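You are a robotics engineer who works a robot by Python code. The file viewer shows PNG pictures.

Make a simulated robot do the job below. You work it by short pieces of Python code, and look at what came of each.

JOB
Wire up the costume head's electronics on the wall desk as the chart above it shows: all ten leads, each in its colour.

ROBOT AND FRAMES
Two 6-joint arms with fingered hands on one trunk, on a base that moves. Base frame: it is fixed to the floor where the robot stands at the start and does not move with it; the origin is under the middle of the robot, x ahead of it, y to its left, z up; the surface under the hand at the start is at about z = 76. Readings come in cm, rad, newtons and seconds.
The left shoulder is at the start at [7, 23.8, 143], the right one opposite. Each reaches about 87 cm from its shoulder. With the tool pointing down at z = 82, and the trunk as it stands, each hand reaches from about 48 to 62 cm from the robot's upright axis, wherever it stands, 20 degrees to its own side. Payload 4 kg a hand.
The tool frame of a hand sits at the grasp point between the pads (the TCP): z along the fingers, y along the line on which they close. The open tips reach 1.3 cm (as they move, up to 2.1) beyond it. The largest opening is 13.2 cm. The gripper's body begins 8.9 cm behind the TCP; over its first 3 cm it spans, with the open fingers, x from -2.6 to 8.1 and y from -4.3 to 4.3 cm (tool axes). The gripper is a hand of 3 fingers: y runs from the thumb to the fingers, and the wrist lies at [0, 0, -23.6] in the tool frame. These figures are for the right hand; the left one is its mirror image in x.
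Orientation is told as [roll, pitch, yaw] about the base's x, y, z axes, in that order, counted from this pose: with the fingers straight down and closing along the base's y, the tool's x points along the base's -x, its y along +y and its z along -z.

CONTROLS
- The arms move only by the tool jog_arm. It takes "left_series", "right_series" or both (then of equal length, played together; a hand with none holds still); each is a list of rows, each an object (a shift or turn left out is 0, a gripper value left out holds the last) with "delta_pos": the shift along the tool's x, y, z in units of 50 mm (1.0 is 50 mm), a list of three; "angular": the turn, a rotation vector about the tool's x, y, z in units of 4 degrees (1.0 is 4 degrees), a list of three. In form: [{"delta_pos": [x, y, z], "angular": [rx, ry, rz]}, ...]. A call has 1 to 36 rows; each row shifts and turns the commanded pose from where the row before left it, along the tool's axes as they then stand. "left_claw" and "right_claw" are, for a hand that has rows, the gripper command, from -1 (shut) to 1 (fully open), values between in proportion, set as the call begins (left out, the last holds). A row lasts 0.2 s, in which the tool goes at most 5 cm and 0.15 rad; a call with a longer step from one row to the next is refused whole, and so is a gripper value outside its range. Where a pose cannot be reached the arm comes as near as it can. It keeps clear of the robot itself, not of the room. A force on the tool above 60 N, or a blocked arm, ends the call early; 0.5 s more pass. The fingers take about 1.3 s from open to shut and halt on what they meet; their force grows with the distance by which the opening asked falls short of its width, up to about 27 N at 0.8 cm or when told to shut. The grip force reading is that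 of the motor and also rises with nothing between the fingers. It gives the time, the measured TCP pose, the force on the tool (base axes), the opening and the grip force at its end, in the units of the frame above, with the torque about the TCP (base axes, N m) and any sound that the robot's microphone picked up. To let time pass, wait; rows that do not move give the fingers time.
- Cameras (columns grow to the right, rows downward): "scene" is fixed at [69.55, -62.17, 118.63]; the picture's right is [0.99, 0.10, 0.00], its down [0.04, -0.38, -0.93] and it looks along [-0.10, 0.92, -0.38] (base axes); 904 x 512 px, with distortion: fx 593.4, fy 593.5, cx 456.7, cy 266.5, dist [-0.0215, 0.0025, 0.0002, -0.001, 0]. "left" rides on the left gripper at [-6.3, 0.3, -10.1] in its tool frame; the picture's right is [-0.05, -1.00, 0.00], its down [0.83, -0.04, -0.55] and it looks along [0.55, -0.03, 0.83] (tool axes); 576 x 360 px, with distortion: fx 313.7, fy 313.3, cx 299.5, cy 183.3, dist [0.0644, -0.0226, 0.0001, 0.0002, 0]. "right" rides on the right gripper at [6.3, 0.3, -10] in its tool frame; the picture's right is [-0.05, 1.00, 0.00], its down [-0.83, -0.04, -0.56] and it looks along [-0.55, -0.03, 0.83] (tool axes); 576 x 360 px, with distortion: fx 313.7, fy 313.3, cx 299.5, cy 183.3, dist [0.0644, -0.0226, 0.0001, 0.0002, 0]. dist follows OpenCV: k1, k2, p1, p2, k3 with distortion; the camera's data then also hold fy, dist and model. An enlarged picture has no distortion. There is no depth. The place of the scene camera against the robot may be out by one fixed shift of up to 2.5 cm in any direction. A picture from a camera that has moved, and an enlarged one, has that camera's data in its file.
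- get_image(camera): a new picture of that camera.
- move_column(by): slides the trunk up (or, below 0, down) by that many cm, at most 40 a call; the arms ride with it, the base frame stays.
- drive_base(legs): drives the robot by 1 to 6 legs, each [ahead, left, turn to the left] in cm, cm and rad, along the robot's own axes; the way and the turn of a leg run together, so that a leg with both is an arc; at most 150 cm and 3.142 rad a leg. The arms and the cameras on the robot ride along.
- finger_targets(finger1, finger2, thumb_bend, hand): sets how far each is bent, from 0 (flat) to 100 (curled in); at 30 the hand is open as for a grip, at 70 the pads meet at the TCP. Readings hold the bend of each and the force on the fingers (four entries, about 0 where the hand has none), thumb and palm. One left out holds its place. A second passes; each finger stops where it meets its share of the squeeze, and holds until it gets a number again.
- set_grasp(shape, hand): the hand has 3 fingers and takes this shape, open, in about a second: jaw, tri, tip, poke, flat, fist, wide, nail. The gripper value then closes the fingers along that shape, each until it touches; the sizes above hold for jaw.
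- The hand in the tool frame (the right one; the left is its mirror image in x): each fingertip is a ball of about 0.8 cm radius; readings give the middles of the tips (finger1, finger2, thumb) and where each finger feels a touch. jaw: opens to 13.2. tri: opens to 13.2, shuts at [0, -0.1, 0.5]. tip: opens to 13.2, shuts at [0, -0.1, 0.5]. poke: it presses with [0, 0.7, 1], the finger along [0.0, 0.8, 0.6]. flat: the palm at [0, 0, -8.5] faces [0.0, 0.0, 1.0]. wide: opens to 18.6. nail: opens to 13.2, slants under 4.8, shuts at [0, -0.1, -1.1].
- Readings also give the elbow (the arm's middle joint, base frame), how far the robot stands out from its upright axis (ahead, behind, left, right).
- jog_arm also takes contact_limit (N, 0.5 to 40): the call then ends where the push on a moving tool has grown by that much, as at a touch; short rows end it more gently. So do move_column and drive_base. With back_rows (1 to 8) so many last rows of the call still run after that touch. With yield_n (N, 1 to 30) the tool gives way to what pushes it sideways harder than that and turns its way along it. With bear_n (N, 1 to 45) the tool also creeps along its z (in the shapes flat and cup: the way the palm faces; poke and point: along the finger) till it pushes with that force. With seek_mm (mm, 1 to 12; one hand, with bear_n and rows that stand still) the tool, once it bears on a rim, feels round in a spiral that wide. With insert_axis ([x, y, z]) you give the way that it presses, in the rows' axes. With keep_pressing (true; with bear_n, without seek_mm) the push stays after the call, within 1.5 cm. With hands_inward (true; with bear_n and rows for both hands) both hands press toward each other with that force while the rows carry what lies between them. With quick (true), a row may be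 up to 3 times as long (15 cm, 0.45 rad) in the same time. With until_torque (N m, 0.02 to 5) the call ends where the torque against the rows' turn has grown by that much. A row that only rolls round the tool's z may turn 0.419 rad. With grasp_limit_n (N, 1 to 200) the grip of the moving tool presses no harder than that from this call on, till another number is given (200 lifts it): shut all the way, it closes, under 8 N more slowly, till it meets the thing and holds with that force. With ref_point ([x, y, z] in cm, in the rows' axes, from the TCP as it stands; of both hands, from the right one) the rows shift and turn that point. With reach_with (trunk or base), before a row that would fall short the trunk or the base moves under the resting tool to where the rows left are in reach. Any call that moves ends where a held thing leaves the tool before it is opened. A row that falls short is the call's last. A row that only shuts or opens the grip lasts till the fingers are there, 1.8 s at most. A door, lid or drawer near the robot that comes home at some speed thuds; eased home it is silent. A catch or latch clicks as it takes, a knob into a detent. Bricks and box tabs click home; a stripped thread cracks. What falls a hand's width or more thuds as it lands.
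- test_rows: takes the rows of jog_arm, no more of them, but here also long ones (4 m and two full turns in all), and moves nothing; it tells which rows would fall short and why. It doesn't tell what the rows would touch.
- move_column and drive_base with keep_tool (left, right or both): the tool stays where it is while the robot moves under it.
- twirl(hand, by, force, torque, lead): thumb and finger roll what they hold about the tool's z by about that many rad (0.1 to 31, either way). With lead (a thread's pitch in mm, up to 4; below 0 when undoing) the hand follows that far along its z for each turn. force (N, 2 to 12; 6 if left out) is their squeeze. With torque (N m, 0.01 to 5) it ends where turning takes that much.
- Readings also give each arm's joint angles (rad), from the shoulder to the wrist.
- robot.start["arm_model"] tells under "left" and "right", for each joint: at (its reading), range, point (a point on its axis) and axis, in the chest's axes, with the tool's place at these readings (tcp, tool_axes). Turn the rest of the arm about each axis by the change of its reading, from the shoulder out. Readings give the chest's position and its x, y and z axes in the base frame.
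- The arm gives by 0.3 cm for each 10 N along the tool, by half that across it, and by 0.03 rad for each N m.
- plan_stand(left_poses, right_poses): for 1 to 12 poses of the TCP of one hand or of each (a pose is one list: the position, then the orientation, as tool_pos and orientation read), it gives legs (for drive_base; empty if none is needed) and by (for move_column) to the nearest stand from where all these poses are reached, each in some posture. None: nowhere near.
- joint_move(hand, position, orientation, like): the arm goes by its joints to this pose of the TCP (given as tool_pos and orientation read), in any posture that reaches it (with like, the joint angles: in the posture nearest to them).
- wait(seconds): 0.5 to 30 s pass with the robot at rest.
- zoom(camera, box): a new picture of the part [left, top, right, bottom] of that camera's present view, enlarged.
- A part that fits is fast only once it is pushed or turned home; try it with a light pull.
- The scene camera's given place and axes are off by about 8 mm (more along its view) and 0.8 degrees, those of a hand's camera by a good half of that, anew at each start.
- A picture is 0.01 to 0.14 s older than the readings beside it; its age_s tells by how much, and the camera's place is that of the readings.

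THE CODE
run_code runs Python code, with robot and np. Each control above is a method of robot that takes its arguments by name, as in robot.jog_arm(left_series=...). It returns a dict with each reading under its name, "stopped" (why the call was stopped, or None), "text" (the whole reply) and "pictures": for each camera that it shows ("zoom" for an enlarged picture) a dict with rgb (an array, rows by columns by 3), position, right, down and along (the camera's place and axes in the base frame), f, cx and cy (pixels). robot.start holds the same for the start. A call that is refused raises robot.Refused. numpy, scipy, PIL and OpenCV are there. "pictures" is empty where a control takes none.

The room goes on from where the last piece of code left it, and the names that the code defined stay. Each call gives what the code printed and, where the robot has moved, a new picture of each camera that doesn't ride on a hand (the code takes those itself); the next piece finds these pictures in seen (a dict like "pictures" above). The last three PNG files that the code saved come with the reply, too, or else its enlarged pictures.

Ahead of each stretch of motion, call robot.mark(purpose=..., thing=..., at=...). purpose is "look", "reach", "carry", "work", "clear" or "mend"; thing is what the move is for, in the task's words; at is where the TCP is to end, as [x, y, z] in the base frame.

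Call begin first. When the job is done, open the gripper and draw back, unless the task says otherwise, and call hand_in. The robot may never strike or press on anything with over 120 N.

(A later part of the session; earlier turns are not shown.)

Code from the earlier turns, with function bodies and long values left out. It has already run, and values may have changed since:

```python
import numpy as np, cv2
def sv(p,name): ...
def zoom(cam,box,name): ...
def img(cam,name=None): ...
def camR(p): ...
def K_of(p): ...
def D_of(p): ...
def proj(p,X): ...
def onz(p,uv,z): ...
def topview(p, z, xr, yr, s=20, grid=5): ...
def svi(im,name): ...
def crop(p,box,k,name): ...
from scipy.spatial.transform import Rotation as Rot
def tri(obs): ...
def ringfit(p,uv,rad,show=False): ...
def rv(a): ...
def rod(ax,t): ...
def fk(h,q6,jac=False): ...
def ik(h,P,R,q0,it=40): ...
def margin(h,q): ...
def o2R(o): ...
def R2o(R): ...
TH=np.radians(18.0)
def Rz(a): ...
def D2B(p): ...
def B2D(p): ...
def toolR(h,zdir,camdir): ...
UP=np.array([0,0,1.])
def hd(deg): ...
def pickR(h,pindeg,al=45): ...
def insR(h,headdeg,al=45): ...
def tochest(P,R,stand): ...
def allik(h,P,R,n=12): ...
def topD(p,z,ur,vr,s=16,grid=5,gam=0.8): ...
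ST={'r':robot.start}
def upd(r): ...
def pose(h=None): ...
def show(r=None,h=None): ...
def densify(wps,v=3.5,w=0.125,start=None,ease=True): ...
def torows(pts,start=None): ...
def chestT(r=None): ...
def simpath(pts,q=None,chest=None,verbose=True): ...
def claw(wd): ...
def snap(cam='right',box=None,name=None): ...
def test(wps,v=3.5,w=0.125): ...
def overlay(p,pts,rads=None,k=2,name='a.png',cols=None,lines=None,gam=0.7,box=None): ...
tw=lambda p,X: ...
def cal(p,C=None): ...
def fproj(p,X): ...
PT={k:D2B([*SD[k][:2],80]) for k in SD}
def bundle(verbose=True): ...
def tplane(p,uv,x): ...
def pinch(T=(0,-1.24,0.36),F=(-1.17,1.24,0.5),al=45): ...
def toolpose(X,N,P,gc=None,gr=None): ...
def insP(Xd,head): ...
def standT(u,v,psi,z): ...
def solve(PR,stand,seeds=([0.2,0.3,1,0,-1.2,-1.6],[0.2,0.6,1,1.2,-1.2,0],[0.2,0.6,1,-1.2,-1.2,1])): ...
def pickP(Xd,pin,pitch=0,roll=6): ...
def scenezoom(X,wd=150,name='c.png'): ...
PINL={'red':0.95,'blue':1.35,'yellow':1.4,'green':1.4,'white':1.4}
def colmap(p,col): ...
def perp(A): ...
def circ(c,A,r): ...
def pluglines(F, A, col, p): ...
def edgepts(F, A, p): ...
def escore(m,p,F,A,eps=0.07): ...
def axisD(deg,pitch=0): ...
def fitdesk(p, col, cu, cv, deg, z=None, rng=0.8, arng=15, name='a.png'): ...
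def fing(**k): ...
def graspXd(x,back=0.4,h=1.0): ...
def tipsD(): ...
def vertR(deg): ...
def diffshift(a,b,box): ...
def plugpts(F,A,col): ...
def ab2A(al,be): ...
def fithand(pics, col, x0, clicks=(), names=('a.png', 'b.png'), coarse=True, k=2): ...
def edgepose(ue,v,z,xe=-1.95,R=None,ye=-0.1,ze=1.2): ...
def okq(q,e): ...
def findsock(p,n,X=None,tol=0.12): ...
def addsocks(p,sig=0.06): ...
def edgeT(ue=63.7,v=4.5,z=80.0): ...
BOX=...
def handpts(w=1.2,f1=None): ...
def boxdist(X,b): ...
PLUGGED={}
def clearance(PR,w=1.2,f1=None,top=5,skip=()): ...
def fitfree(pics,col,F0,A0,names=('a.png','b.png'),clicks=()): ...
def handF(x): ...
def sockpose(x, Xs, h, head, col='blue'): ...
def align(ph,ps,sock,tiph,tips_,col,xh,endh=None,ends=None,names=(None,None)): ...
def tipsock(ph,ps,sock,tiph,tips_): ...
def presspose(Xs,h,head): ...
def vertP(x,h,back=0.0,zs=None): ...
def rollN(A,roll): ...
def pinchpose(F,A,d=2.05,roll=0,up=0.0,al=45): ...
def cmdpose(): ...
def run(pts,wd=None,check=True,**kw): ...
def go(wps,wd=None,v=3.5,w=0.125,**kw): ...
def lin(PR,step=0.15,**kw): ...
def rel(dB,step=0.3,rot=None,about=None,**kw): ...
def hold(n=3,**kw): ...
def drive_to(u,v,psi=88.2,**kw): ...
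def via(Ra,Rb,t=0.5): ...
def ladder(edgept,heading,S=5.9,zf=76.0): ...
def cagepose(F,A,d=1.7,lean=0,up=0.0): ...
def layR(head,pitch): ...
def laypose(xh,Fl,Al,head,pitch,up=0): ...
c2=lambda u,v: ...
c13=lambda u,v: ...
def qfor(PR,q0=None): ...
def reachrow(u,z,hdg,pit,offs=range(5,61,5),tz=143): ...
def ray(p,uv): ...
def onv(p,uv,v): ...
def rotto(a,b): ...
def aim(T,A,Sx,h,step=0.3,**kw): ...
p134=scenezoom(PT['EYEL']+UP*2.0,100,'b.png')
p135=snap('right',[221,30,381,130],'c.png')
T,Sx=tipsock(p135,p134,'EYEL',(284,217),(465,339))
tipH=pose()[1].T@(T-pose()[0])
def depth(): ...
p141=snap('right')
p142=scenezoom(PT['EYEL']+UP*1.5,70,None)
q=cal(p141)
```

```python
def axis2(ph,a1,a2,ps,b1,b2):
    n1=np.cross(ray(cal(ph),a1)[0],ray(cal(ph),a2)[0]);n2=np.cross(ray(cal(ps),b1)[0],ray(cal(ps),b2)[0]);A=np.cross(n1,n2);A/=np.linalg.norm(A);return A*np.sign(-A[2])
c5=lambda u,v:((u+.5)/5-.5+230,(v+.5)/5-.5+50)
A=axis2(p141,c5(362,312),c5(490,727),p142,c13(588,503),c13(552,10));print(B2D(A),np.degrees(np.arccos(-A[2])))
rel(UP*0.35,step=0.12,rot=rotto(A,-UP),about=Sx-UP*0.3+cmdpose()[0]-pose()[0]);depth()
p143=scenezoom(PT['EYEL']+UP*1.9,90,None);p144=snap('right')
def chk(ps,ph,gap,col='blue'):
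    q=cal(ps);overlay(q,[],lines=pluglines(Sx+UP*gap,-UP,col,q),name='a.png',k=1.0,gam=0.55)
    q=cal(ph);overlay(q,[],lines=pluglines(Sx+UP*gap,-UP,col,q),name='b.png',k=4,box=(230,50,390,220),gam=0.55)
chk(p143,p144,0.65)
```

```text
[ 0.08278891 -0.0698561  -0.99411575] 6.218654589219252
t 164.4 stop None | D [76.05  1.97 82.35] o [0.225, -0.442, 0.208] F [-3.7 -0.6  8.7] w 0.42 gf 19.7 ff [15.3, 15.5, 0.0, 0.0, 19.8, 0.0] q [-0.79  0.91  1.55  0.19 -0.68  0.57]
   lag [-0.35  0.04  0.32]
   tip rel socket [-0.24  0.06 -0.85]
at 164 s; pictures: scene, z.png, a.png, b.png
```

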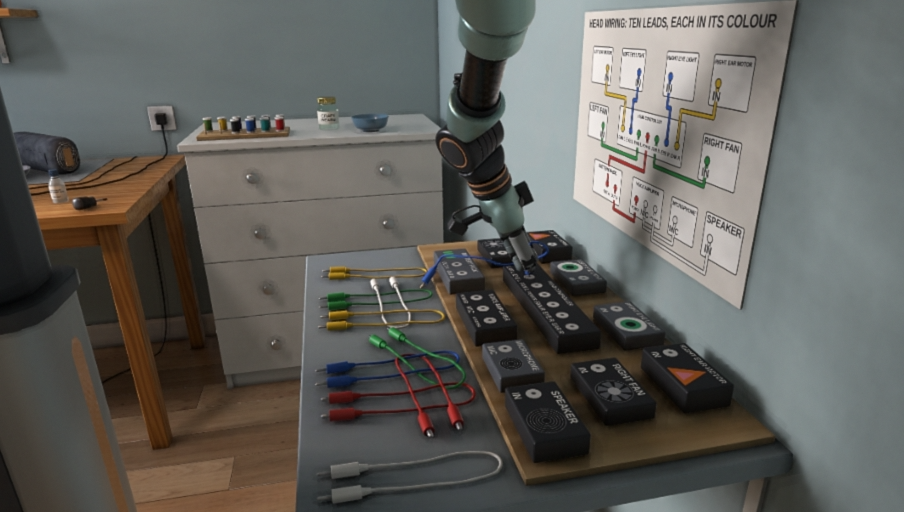

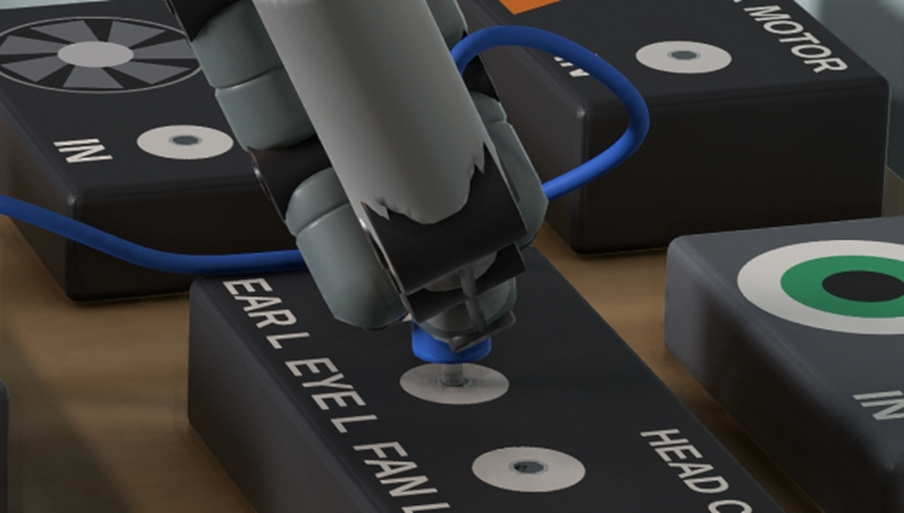

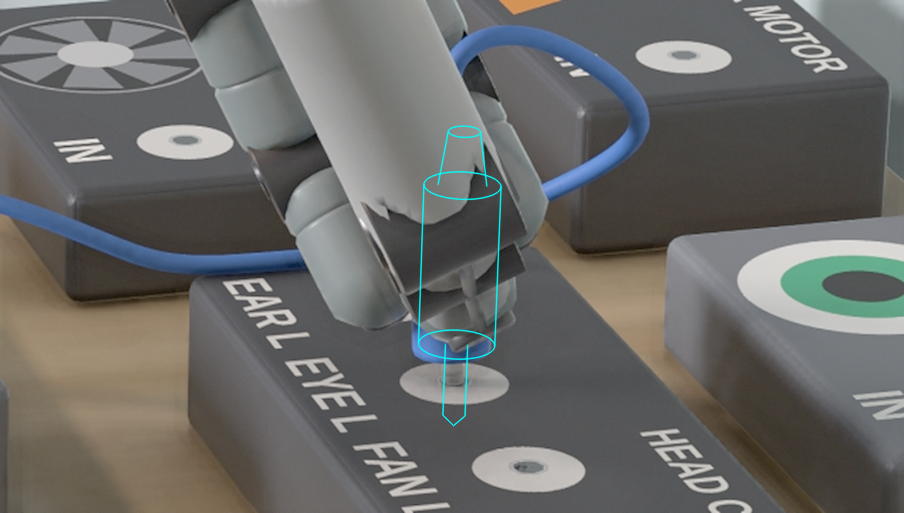

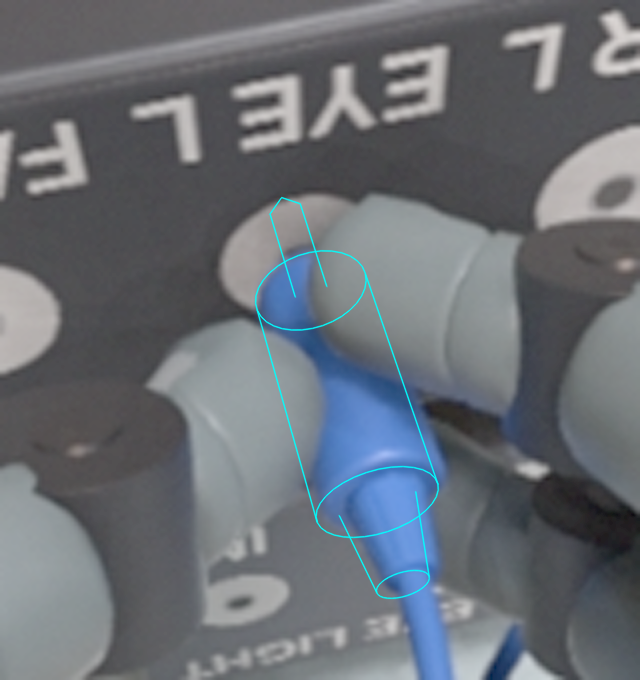

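```python
for i in range(2):
    r=rel(-UP*0.3,step=0.15,contact_limit=14);d=depth()
    print(r['right_fingertips'],r['right_torque'])
    if r['stopped'] or d>1.45: break
p145=scenezoom(PT['EYEL']+UP*1.9,90,None);p146=snap('right');chk(p145,p146,0.6)
```

```text
t 165.1 stop None | D [76.1   2.02 82.09] o [0.224, -0.446, 0.208] F [-2.6  0.5 14.3] w 0.42 gf 20.6 ff [14.4, 15.7, 0.0, 0.1, 20.1, 0.1] q [-0.79  0.9   1.54  0.19 -0.68  0.56]
   lag [-0.3   0.1   0.36]
   tip rel socket [-0.17  0.11 -1.11]
[[1.24, 0.98, 0.44], [-1.14, 1.17, 0.49], [0.06, -0.62, 0.19]] [0.06, 0.11, -0.02]
t 165.8 stop None | D [76.08  2.06 81.84] o [0.222, -0.449, 0.208] F [ 0.3 -0.2 18.9] w 0.43 gf 19.6 ff [12.9, 16.5, 0.1, 0.0, 21.6, 0.1] q [-0.78  0.89  1.53  0.18 -0.68  0.55]
   lag [-0.32  0.14  0.41]
   tip rel socket [-0.18  0.14 -1.36]
[[1.24, 0.98, 0.44], [-1.14, 1.17, 0.49], [0.06, -0.62, 0.19]] [0.1, 0.07, -0.02]
at 166 s; pictures: scene, z.png, a.png, b.png
```

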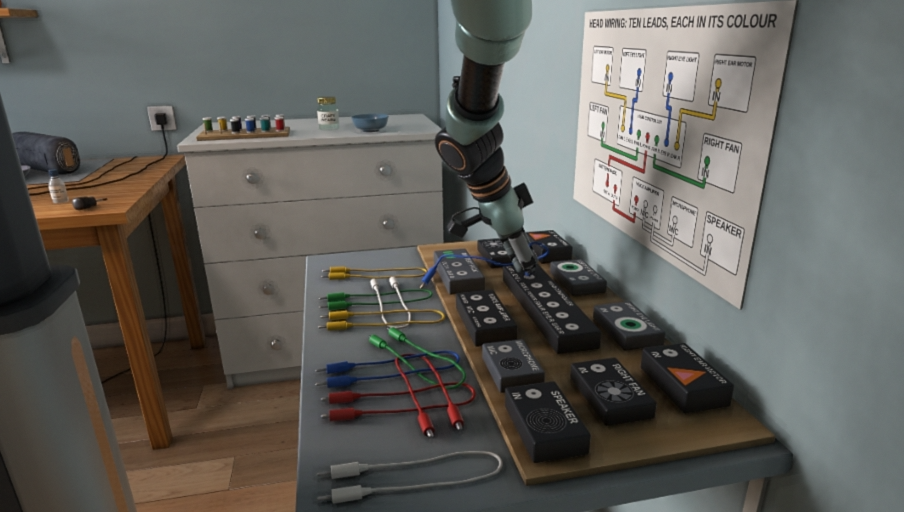

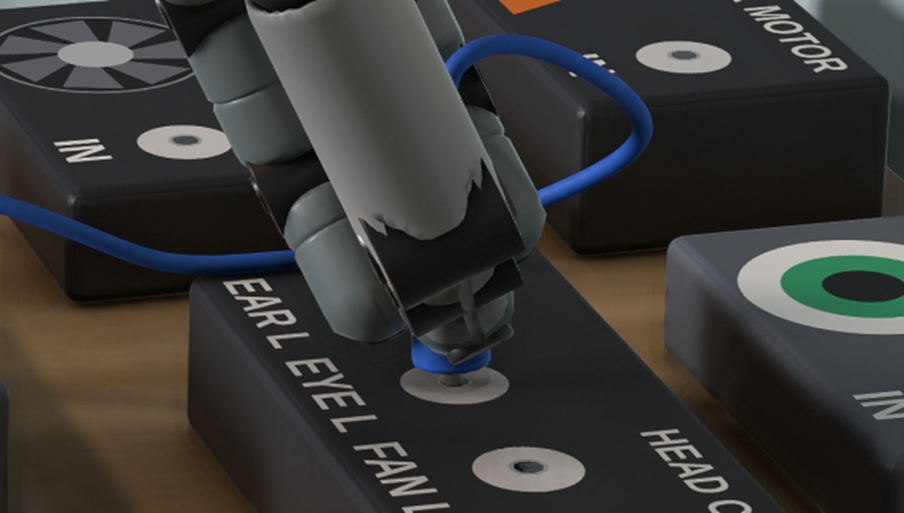

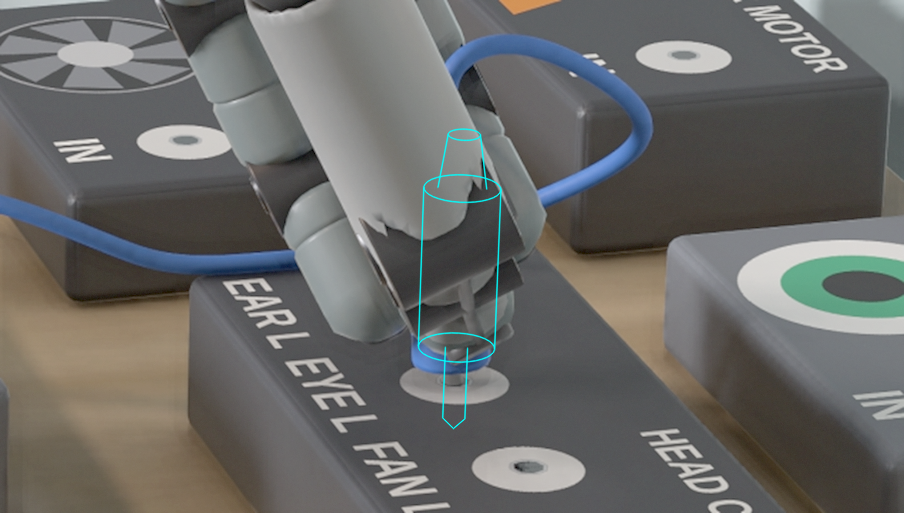

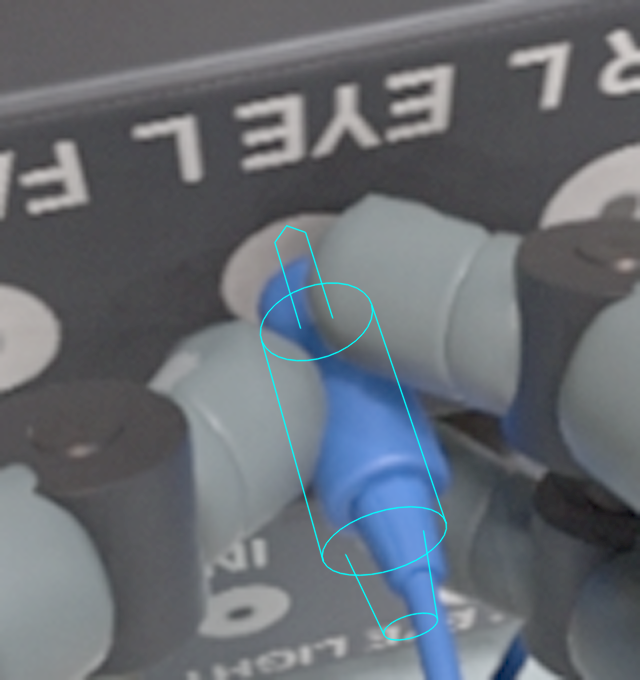

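```python
r=rel(D2B([0.14,-0.14,-0.1]),step=0.1);d=depth()
r=rel(-UP*0.3,step=0.15,contact_limit=14);d=depth()
print(r['right_fingertips'],r['right_torque'],r['right_touch'])
p147=scenezoom(PT['EYEL']+UP*1.9,90,None);p148=snap('right');chk(p147,p148,0.1)
```

```text
t 166.5 stop None | D [76.15  2.09 81.57] o [0.225, -0.443, 0.207] F [-3.1  1.  11.3] w 0.43 gf 19.9 ff [15.4, 16.5, 0.1, 0.0, 19.9, 0.0] q [-0.77  0.88  1.52  0.18 -0.67  0.54]
   lag [-0.38  0.31  0.24]
   tip rel socket [-0.13  0.18 -1.63]
t 167.1 stop None | D [76.15  2.08 81.54] o [0.226, -0.447, 0.208] F [-1.1  1.3 18.6] w 0.43 gf 20.0 ff [14.7, 17.0, 0.0, 0.1, 20.5, 0.0] q [-0.77  0.88  1.52  0.18 -0.67  0.54]
   lag [-0.39  0.3   0.51]
   tip rel socket [-0.12  0.17 -1.66]
[[1.24, 0.98, 0.44], [-1.14, 1.17, 0.49], [0.06, -0.62, 0.19]] [0.15, 0.07, 0.02] [[0.65, 0.79, 1.29], [-0.83, 0.95, 0.33], [-0.15, -0.02, 0.34]]
at 167 s; pictures: scene, z.png, a.png, b.png
```

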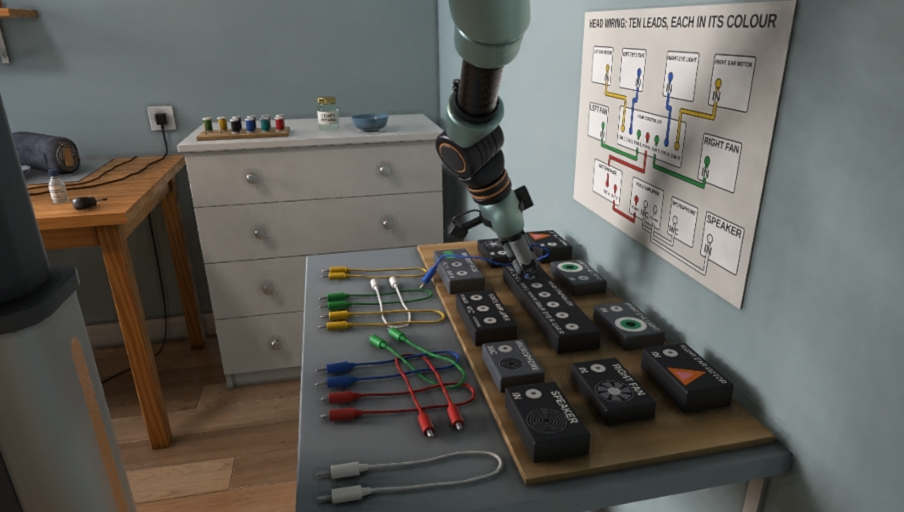

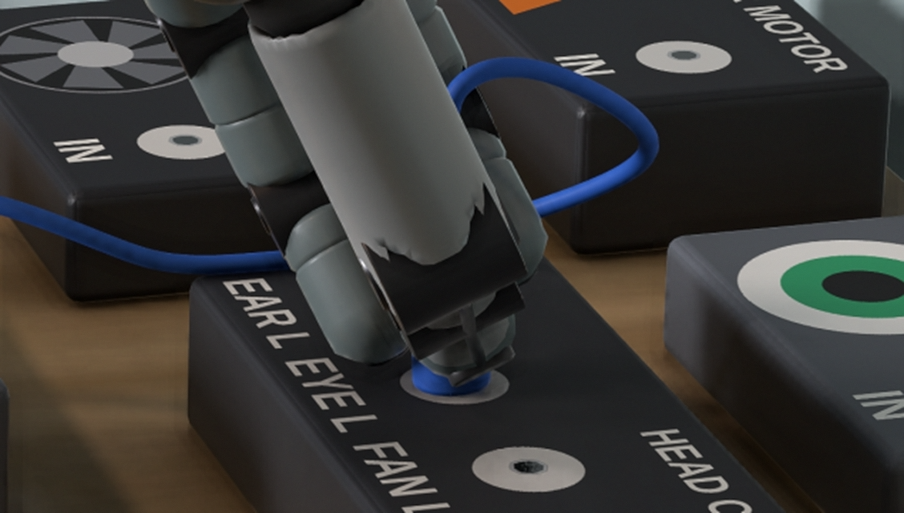

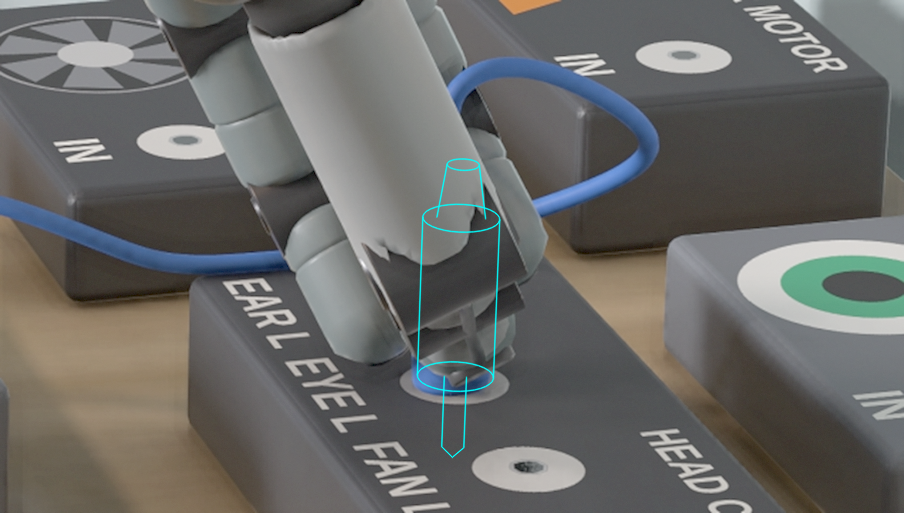

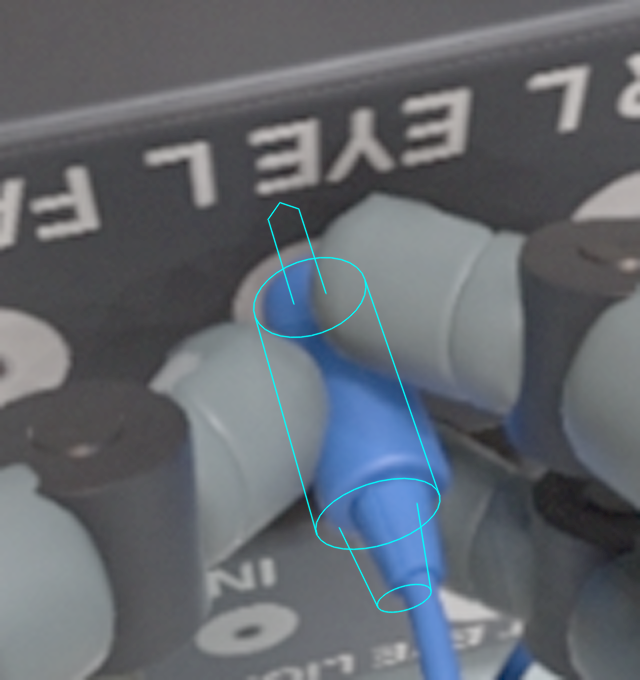

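```python
r=rel(UP*0.55+D2B([-0.2,0.15,0]),step=0.3,wd=0,grasp_limit_n=8);d=depth()
r=rel(UP*0.25,step=0.12);d=depth()
hold(2)
p149=scenezoom(PT['EYEL']+UP*1.9,90,None);p150=snap('right');chk(p149,p150,0.0)
```

```text
t 168.2 stop None | D [76.17  2.06 81.57] o [0.22, -0.444, 0.207] F [-0.1 -0.1  7.1] w 0.44 gf 7.9 ff [7.5, 10.3, 0.0, 0.0, 9.5, 0.0] q [-0.77  0.88  1.52  0.18 -0.68  0.54]
   lag [-0.17  0.13 -0.01]
   tip rel socket [-0.11  0.14 -1.64]
t 169.1 stop None | D [76.19  2.05 81.62] o [0.218, -0.445, 0.206] F [-0.2 -0.9  2.4] w 0.5 gf 7.9 ff [6.8, 8.7, 0.0, 0.1, 8.2, 0.1] q [-0.78  0.89  1.53  0.18 -0.68  0.55]
   lag [-0.15  0.11 -0.21]
   tip rel socket [-0.08  0.11 -1.59]
t 169.6 stop None | D [76.23  2.03 81.67] o [0.218, -0.445, 0.206] F [-1.3  0.9  1.6] w 0.44 gf 8.0 ff [7.6, 8.9, 0.0, 0.1, 7.9, 0.0] q [-0.78  0.89  1.53  0.18 -0.68  0.55]
at 170 s; pictures: scene, z.png, a.png, b.png
```

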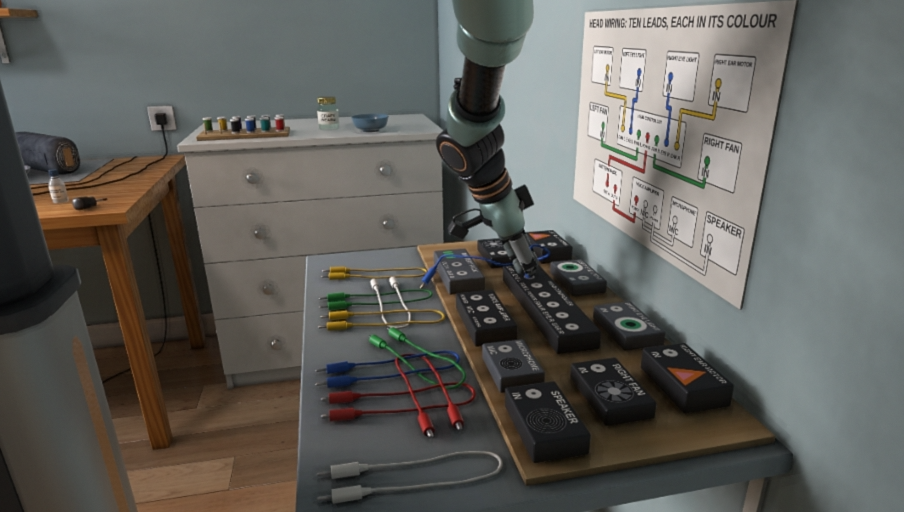

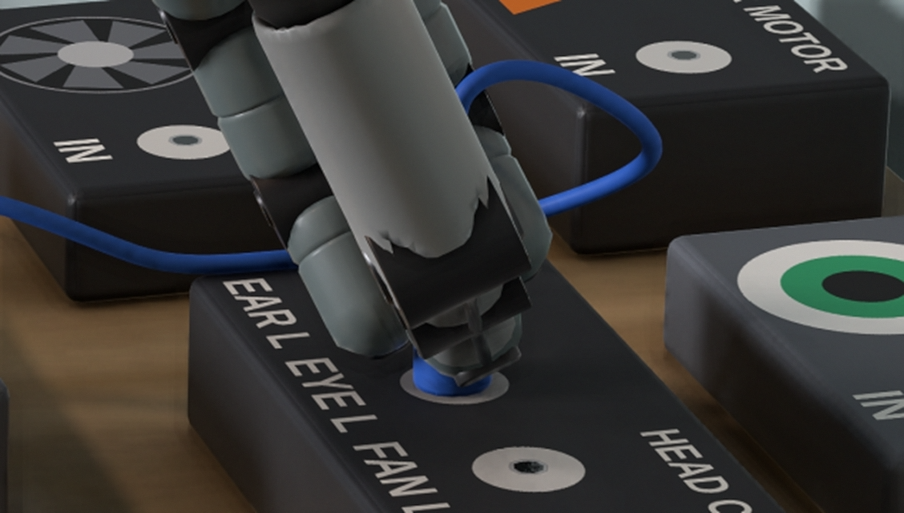

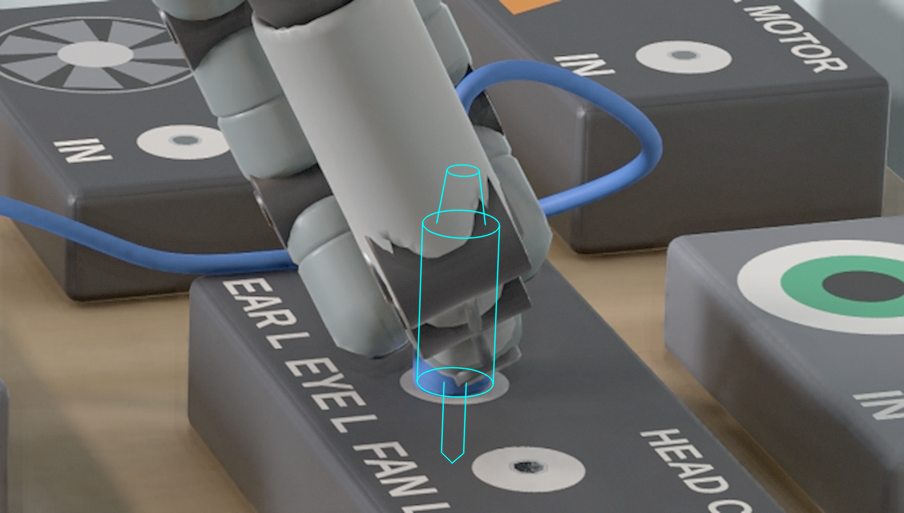

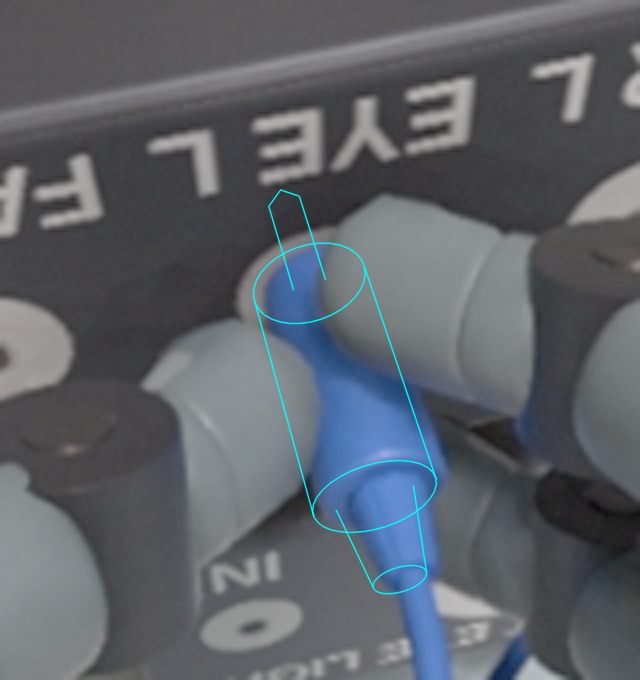

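```python
r=rel(UP*0.25,step=0.12);d=depth()
p149=scenezoom(PT['EYEL']+UP*1.9,90,None);p150=snap('right');chk(p149,p150,0.0)
```

```text
t 170.4 stop None | D [76.33  1.9  81.73] o [0.216, -0.443, 0.206] F [-2.5  0.6 -3.7] w 0.42 gf 8.1 ff [6.3, 7.8, 0.0, 0.0, 7.0, 0.0] q [-0.78  0.9   1.53  0.19 -0.69  0.55]
   lag [-0.   -0.03 -0.35]
   tip rel socket [ 0.05 -0.04 -1.48]
at 170 s; pictures: scene, z.png, a.png, b.png
```

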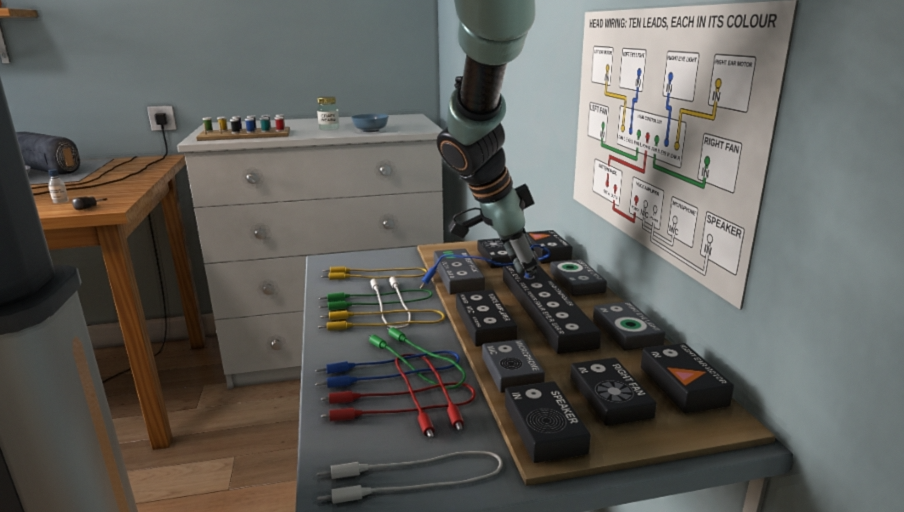

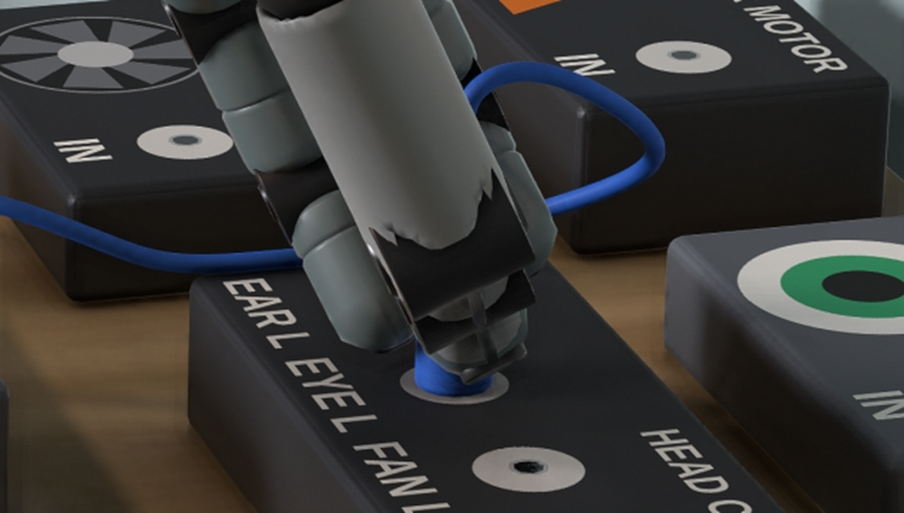

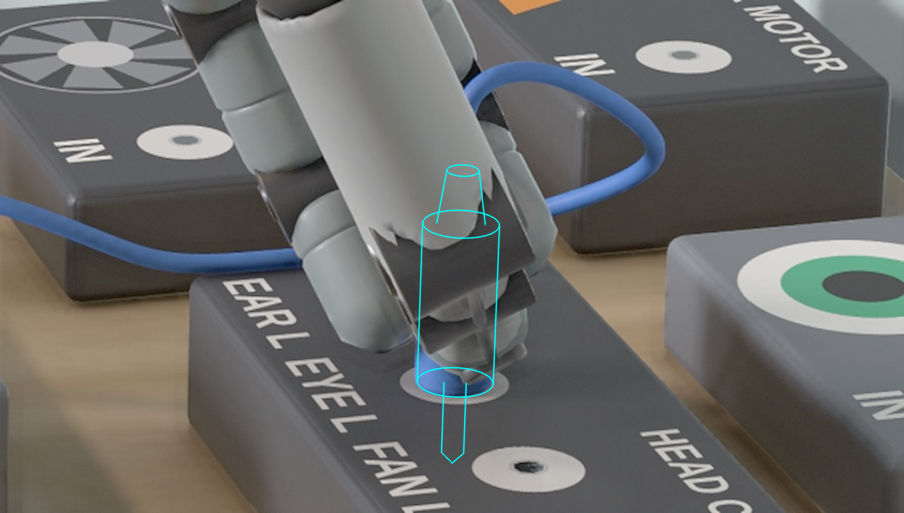

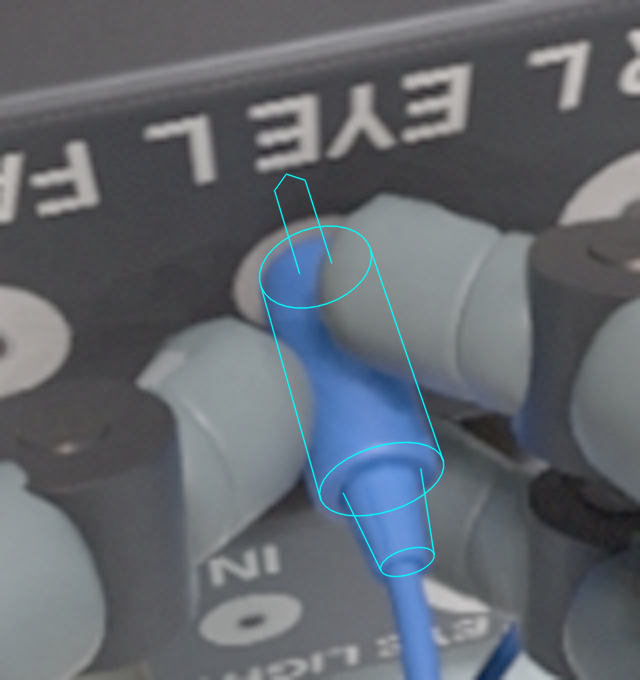

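```python
PLUGGED['EYEL']='blue'
robot.mark(purpose='clear',thing='blue lead plug in EYE L',at=(pose()[0]-pose()[1][:,2]*5).tolist())
rel(-UP*0.12,step=0.06,wd=2.0)
P,R=cmdpose()
Rh=vertR(172)
robot.mark(purpose='reach',thing='other plug of the blue lead',at=D2B([61.5,11,85]).tolist())
go([(P-R[:,2]*2.0+UP*0.5,R),(P-R[:,2]*5+UP*2.2,via(R,Rh,0.2)),(D2B([67,8,88.5]),via(R,Rh,0.7)),(D2B([61.5,11,85]),Rh)],v=2.5)
p151=snap('right',name='a.png');p152=scenezoom(D2B([61,11,79]),130,'b.png');p153=snap('scene',[350,190,570,330],'c.png')
```

```text
t 173.0 stop None | D [76.34  1.92 81.8 ] o [0.215, -0.442, 0.208] F [-0.3  0.1  0.6] w 2.13 gf 0.0 ff [0.1, 0.0, 0.1, 0.0, 0.0, 0.0] q [-0.78  0.9   1.53  0.19 -0.68  0.55]
   lag [ 0.   -0.01 -0.16]
sim n 11 err 16.14 marg [0.07 1.03 0.66 2.02 0.82 1.77] maxdq 0.41 min|q5| 0.60 qend [-0.46  0.84  1.68  0.8  -1.19  0.2 ]
Traceback (most recent call last):
  File "code108", line 8, in <module>
    go([(P-R[:,2]*2.0+UP*0.5,R),(P-R[:,2]*5+UP*2.2,via(R,Rh,0.2)),(D2B([67,8,88.5]),via(R,Rh,0.7)),(D2B([61.5,11,85]),Rh)],v=2.5)
    ~~^^^^^^^^^^^^^^^^^^^^^^^^^^^^^^^^^^^^^^^^^^^^^^^^^^^^^^^^^^^^^^^^^^^^^^^^^^^^^^^^^^^^^^^^^^^^^^^^^^^^^^^^^^^^^^^^^^^^^^^^^^^
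  File "code68", line 19, in go
    def go(wps,wd=None,v=3.5,w=0.125,**kw): return run(densify(wps,v,w,start=cmdpose()),wd,**kw)
                                                   ~~~^^^^^^^^^^^^^^^^^^^^^^^^^^^^^^^^^^^^^^^^^^
  File "code68", line 7, in run
    if e>0.3 or dq>0.7: simpath(pts);raise RuntimeError('path not ok')
                                     ^^^^^^^^^^^^^^^^^^^^^^^^^^^^^^^^^
RuntimeError: path not ok
at 173 s; pictures: scene
```

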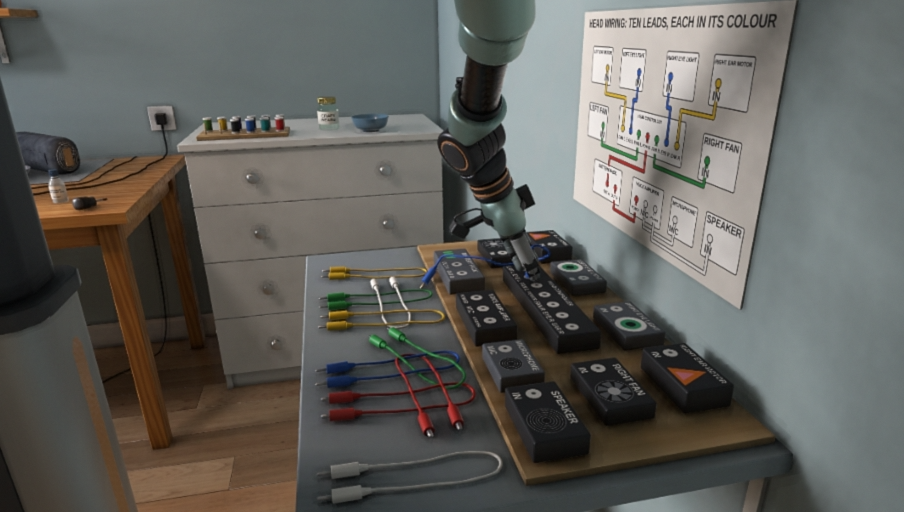

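```python
P,R=cmdpose();Rm=layR(178,42)
wps=[(P-R[:,2]*1.5+UP*0.4,via(R,Rm,0.25)),(P-R[:,2]*3.5+UP*1.2+D2B([-1.5,0.3,0]),via(R,Rm,0.8)),(D2B([68,7,87.3]),layR(176,32)),(D2B([61.5,11,84.5]),Rh)]
simpath(densify(wps,2.5,start=cmdpose()))
go(wps,v=2.5)
p151=snap('right',name='a.png');p152=scenezoom(D2B([61,11,79]),130,'b.png');p153=snap('scene',[350,190,570,330],'c.png')
```

```text
sim n 11 err 0.01 marg [0.36 1.12 0.69 2.08 0.63 2.4 ] maxdq 0.22 min|q5| 0.81 qend [-0.45  0.82  1.67  0.79 -1.19  0.19]
t 175.7 stop None | D [61.17 10.95 84.26] o [-0.003, 0.005, 0.177] F [ 0.1 -0.6  0.4] w 2.14 gf 0.0 ff [0.0, 0.0, 0.0, 0.1, 0.0, 0.0] q [-0.46  0.82  1.66  0.8  -1.18  0.18]
   lag [-0.33 -0.05 -0.24]
at 176 s; pictures: scene, a.png, b.png, c.png
```

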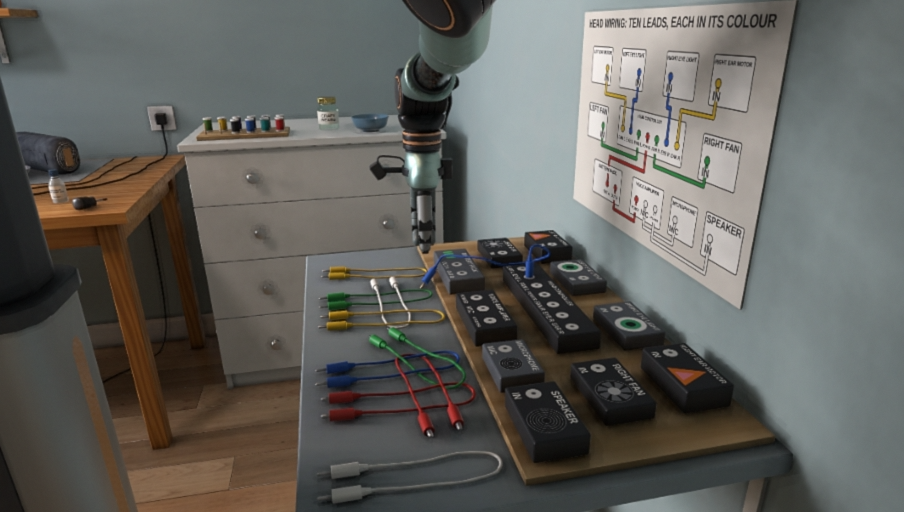

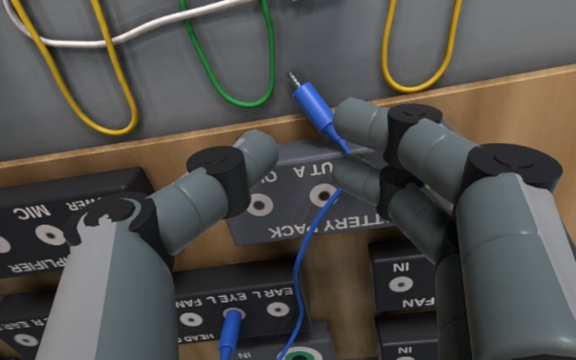

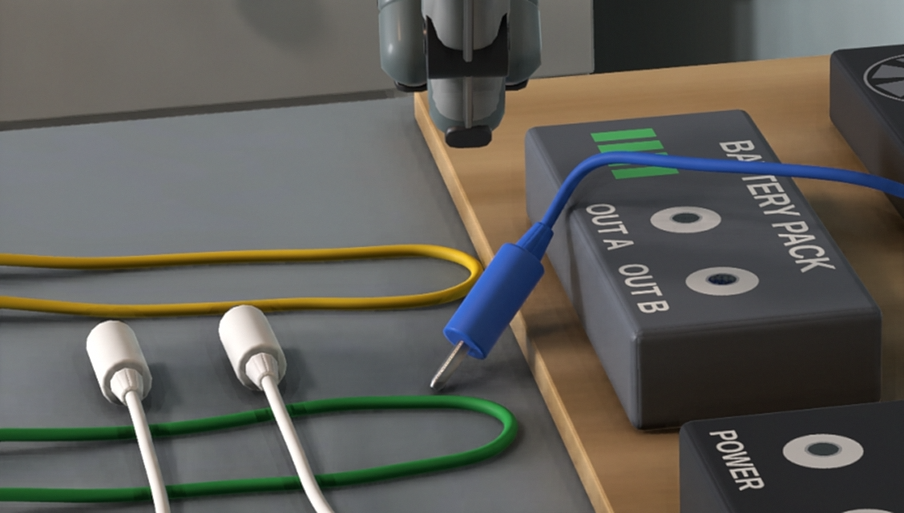

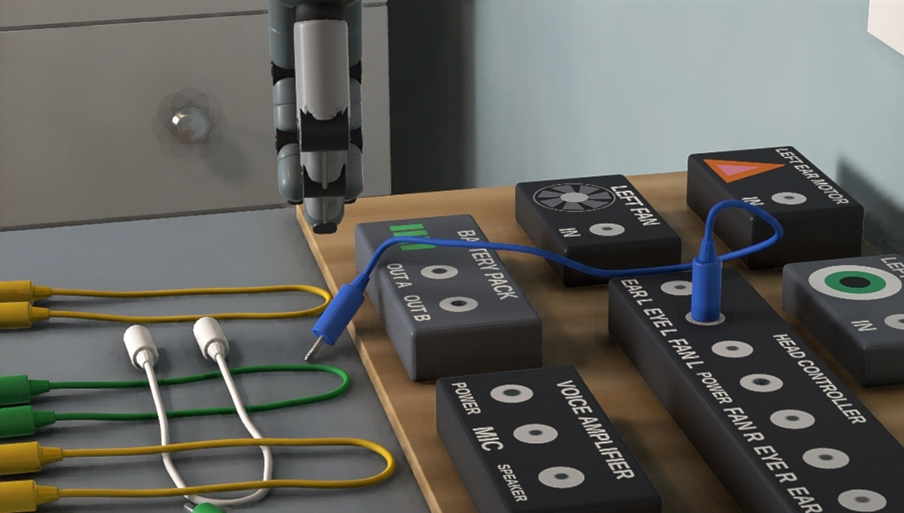

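```python
def fitclk(ph,ps,col,tiph,endh,tips,ends,names=('a.png','b.png')):
    T,_=tri([(cal(ph),tiph),(cal(ps),tips)]);E,_=tri([(cal(ph),endh),(cal(ps),ends)]);A=(T-E)/np.linalg.norm(T-E)
    print('len',np.linalg.norm(T-E).round(2),'tip',B2D(T).round(2))
    return fitfree([ph,ps],col,T-A*PINL[col],A,names=names,clicks=[(0,'tip',tiph),(1,'tip',tips),(0,'end',endh),(1,'end',ends)])
FA,AA=fitclk(p151,p152,'blue',(290,72),(336,138),(433,388),(546,226))
for lean in (0,5,10):
    for d in (1.85,):
        PRc=cagepose(FA,AA,d,lean=lean);print(lean,B2D(PRc[0]));clearance(PRc,1.8)
```

```text
len 4.85 tip [60.16 10.37 76.03]
in hand [ -0.62   0.65   6.52  43.13 -30.34] score [np.float64(0.35), np.float64(0.66)] click 0.159
   tip s -3.29 dist 5.53 [ 3.81 -0.51 -3.98]
   tip s -4.66 dist 3.93 [ 2.17 -1.24 -3.03]
   tip s -2.19 dist 6.33 [ 1.86 -3.75 -4.75]
front [61.04 10.94 76.85] heading -147.3 down 38.7
0 [62.2382066  11.74638215 78.45789262]
clear [('th_0', 'bat', -0.54), ('th_1', 'bat', -0.27), ('thnail', 'board', 0.21), ('f2nail', 'board', 0.32), ('thnail', 'bat', 0.36)]
5 [62.27122539 11.76754755 78.45618024]
clear [('th_0', 'bat', -0.64), ('th_1', 'bat', -0.32), ('thnail', 'board', 0.21), ('f2nail', 'board', 0.27), ('f2_0', 'board', 0.41)]
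10 [62.30399289 11.78855188 78.45105611]
clear [('th_0', 'bat', -0.75), ('th_1', 'bat', -0.35), ('thnail', 'board', 0.22), ('f2nail', 'board', 0.25), ('f2_0', 'board', 0.32)]
at 176 s; pictures: a.png, b.png
```

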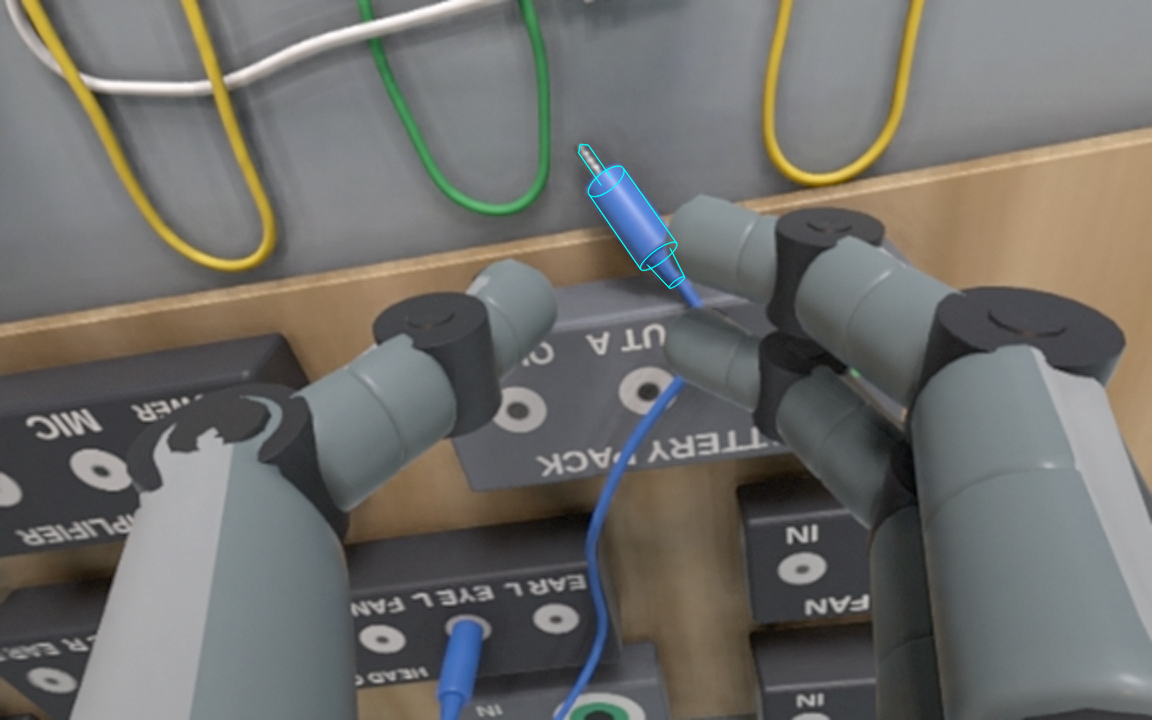

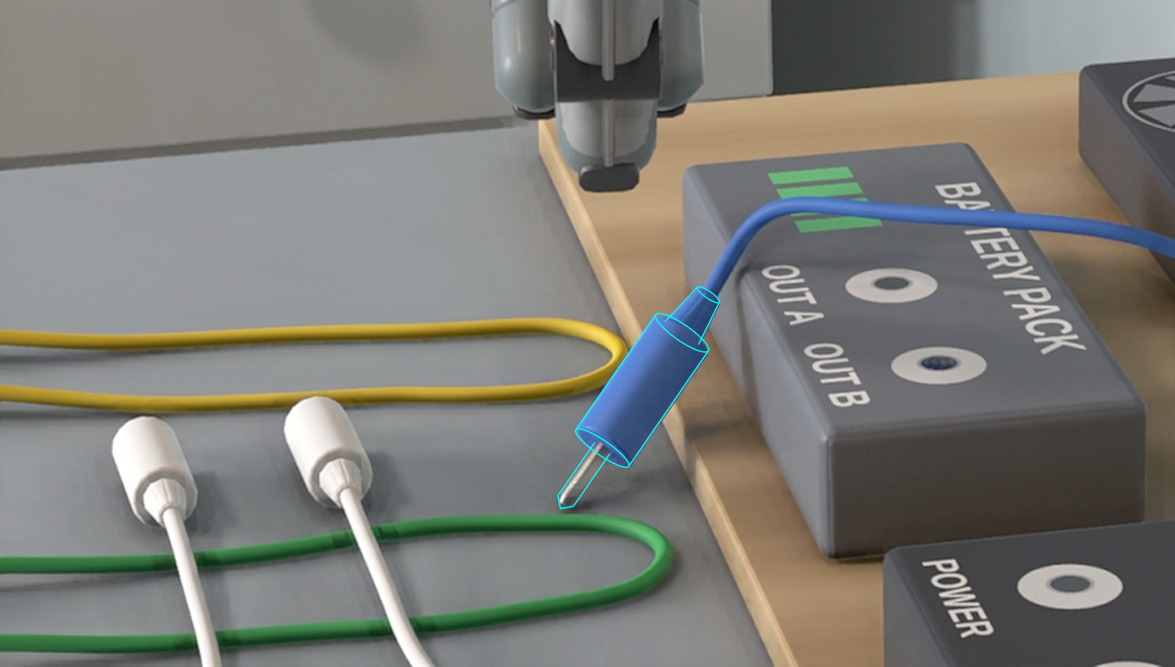

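```python
def grippose(F,A,d=1.85,al=48,roll=0,yaw=0,up=0.0):
    N0=UP-A*(UP@A);N0/=np.linalg.norm(N0);N0=Rot.from_rotvec(A*np.radians(roll)).apply(N0);a=np.radians(al)
    z=A*np.cos(a)-N0*np.sin(a);x=A*np.sin(a)+N0*np.cos(a);R=np.c_[x,np.cross(z,x),z]@Rot.from_rotvec([0,0,np.radians(yaw)]).as_matrix()
    return F-A*d+N0*up-R@np.array([0,-0.03,0.45]),R
HP={}
def clr(PR,w,skip=(),ret=False):
    if w not in HP:
        h=handpts(w);HP[w]=([a for a,_,_ in h],np.array([t for _,t,_ in h],float),np.array([r for _,_,r in h]))
    nm,t,r=HP[w];X=(PR[0]+t@PR[1].T)@Rz(TH);best=(9,None)
    for k,b in BOX.items():
        e=np.c_[np.maximum(b[0]-X[:,0],X[:,0]-b[1]),np.maximum(b[2]-X[:,1],X[:,1]-b[3]),X[:,2]-b[4]]
        d=np.linalg.norm(np.maximum(e,0),axis=1)+np.minimum(e.max(1),0)-r;i=d.argmin()
        if d[i]<best[0]: best=(d[i],(nm[i],k))
    for k in PLUGGED:
        if k in skip: continue
        s=B2D(PT[k]);h=X[:,2]-s[2];rho=np.linalg.norm(X[:,:2]-s[:2],axis=1)
        d=np.minimum(np.hypot(np.maximum(rho-.6,0),np.maximum(h-2.7,0)),np.hypot(np.maximum(rho-.3,0),np.maximum(h-4.2,0)))-r;i=d.argmin()
        if d[i]<best[0]: best=(d[i],(nm[i],'P'+k))
    return best if ret else best[0]
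print(B2D(D2B([1,2,3])),D2B([1,2,3])@Rz(TH),clr(PRc,1.8,ret=True))
def bestgrip(F,A,w=1.8,al0=46,need=0.3,top=4,als=(36,40,44,48,52,56,60)):
    out=[]
    for al in als:
        for ro in range(-40,41,10):
            for ya in (-16,-8,0,8,16):
                for d in (1.7,1.85,2.0):
                    for up in (0,0.15):
                        PR=grippose(F,A,d,al,ro,ya,up);c=min(clr(PR,w),clr((PR[0]-PR[1][:,2]*1.5,PR[1]),w))
                        out.append((8*max(need-c,0)+((al-al0)/12)**2*0.5+(ro/30)**2*0.5+(ya/12)**2*0.5+((d-1.9)/0.2)**2*0.25+up*1.5,c,al,ro,ya,d,up))
    out.sort();res=None;n=0
    for o in out[:60]:
        PR=grippose(F,A,o[5],o[2],o[3],o[4],o[6]);q,e,m=qfor(PR)
        ok=e<0.05 and m>0.05
        if ok or n==0: print(np.round(o,2),'ik',ok,q.round(2),clr(PR,w,ret=True)[1],'z',B2D(PR[1][:,2]).round(2))
        if ok:
            res=res or PR;n+=1
            if n>=top: break
    return res
PRc=bestgrip(FA,AA)
```

```text
[1. 2. 3.] [1. 2. 3.] (np.float64(-0.7469911889371188), ('th_0', 'bat'))
[ 0.87  0.33 56.   10.    8.    1.85  0.15] ik True [-0.26  0.55  1.43  0.42 -1.27 -0.38] ('f2nail', 'board') z [ 0.14 -0.08 -0.99]
[ 0.97  0.31 60.   10.    8.    1.85  0.  ] ik True [-0.28  0.53  1.46  0.32 -1.24 -0.34] ('f2nail', 'board') z [ 0.2  -0.05 -0.98]
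[ 1.19  0.31 60.   20.    0.    2.    0.15] ik True [-0.17  0.45  1.38  0.18 -1.4  -0.41] ('f2nail', 'board') z [ 0.26 -0.19 -0.95]
[ 1.2   0.41 60.   10.    8.    1.85  0.15] ik True [-0.29  0.53  1.47  0.32 -1.24 -0.34] ('th_0', 'bat') z [ 0.2  -0.05 -0.98]
at 176 s; pictures: none, as the robot has not moved
```

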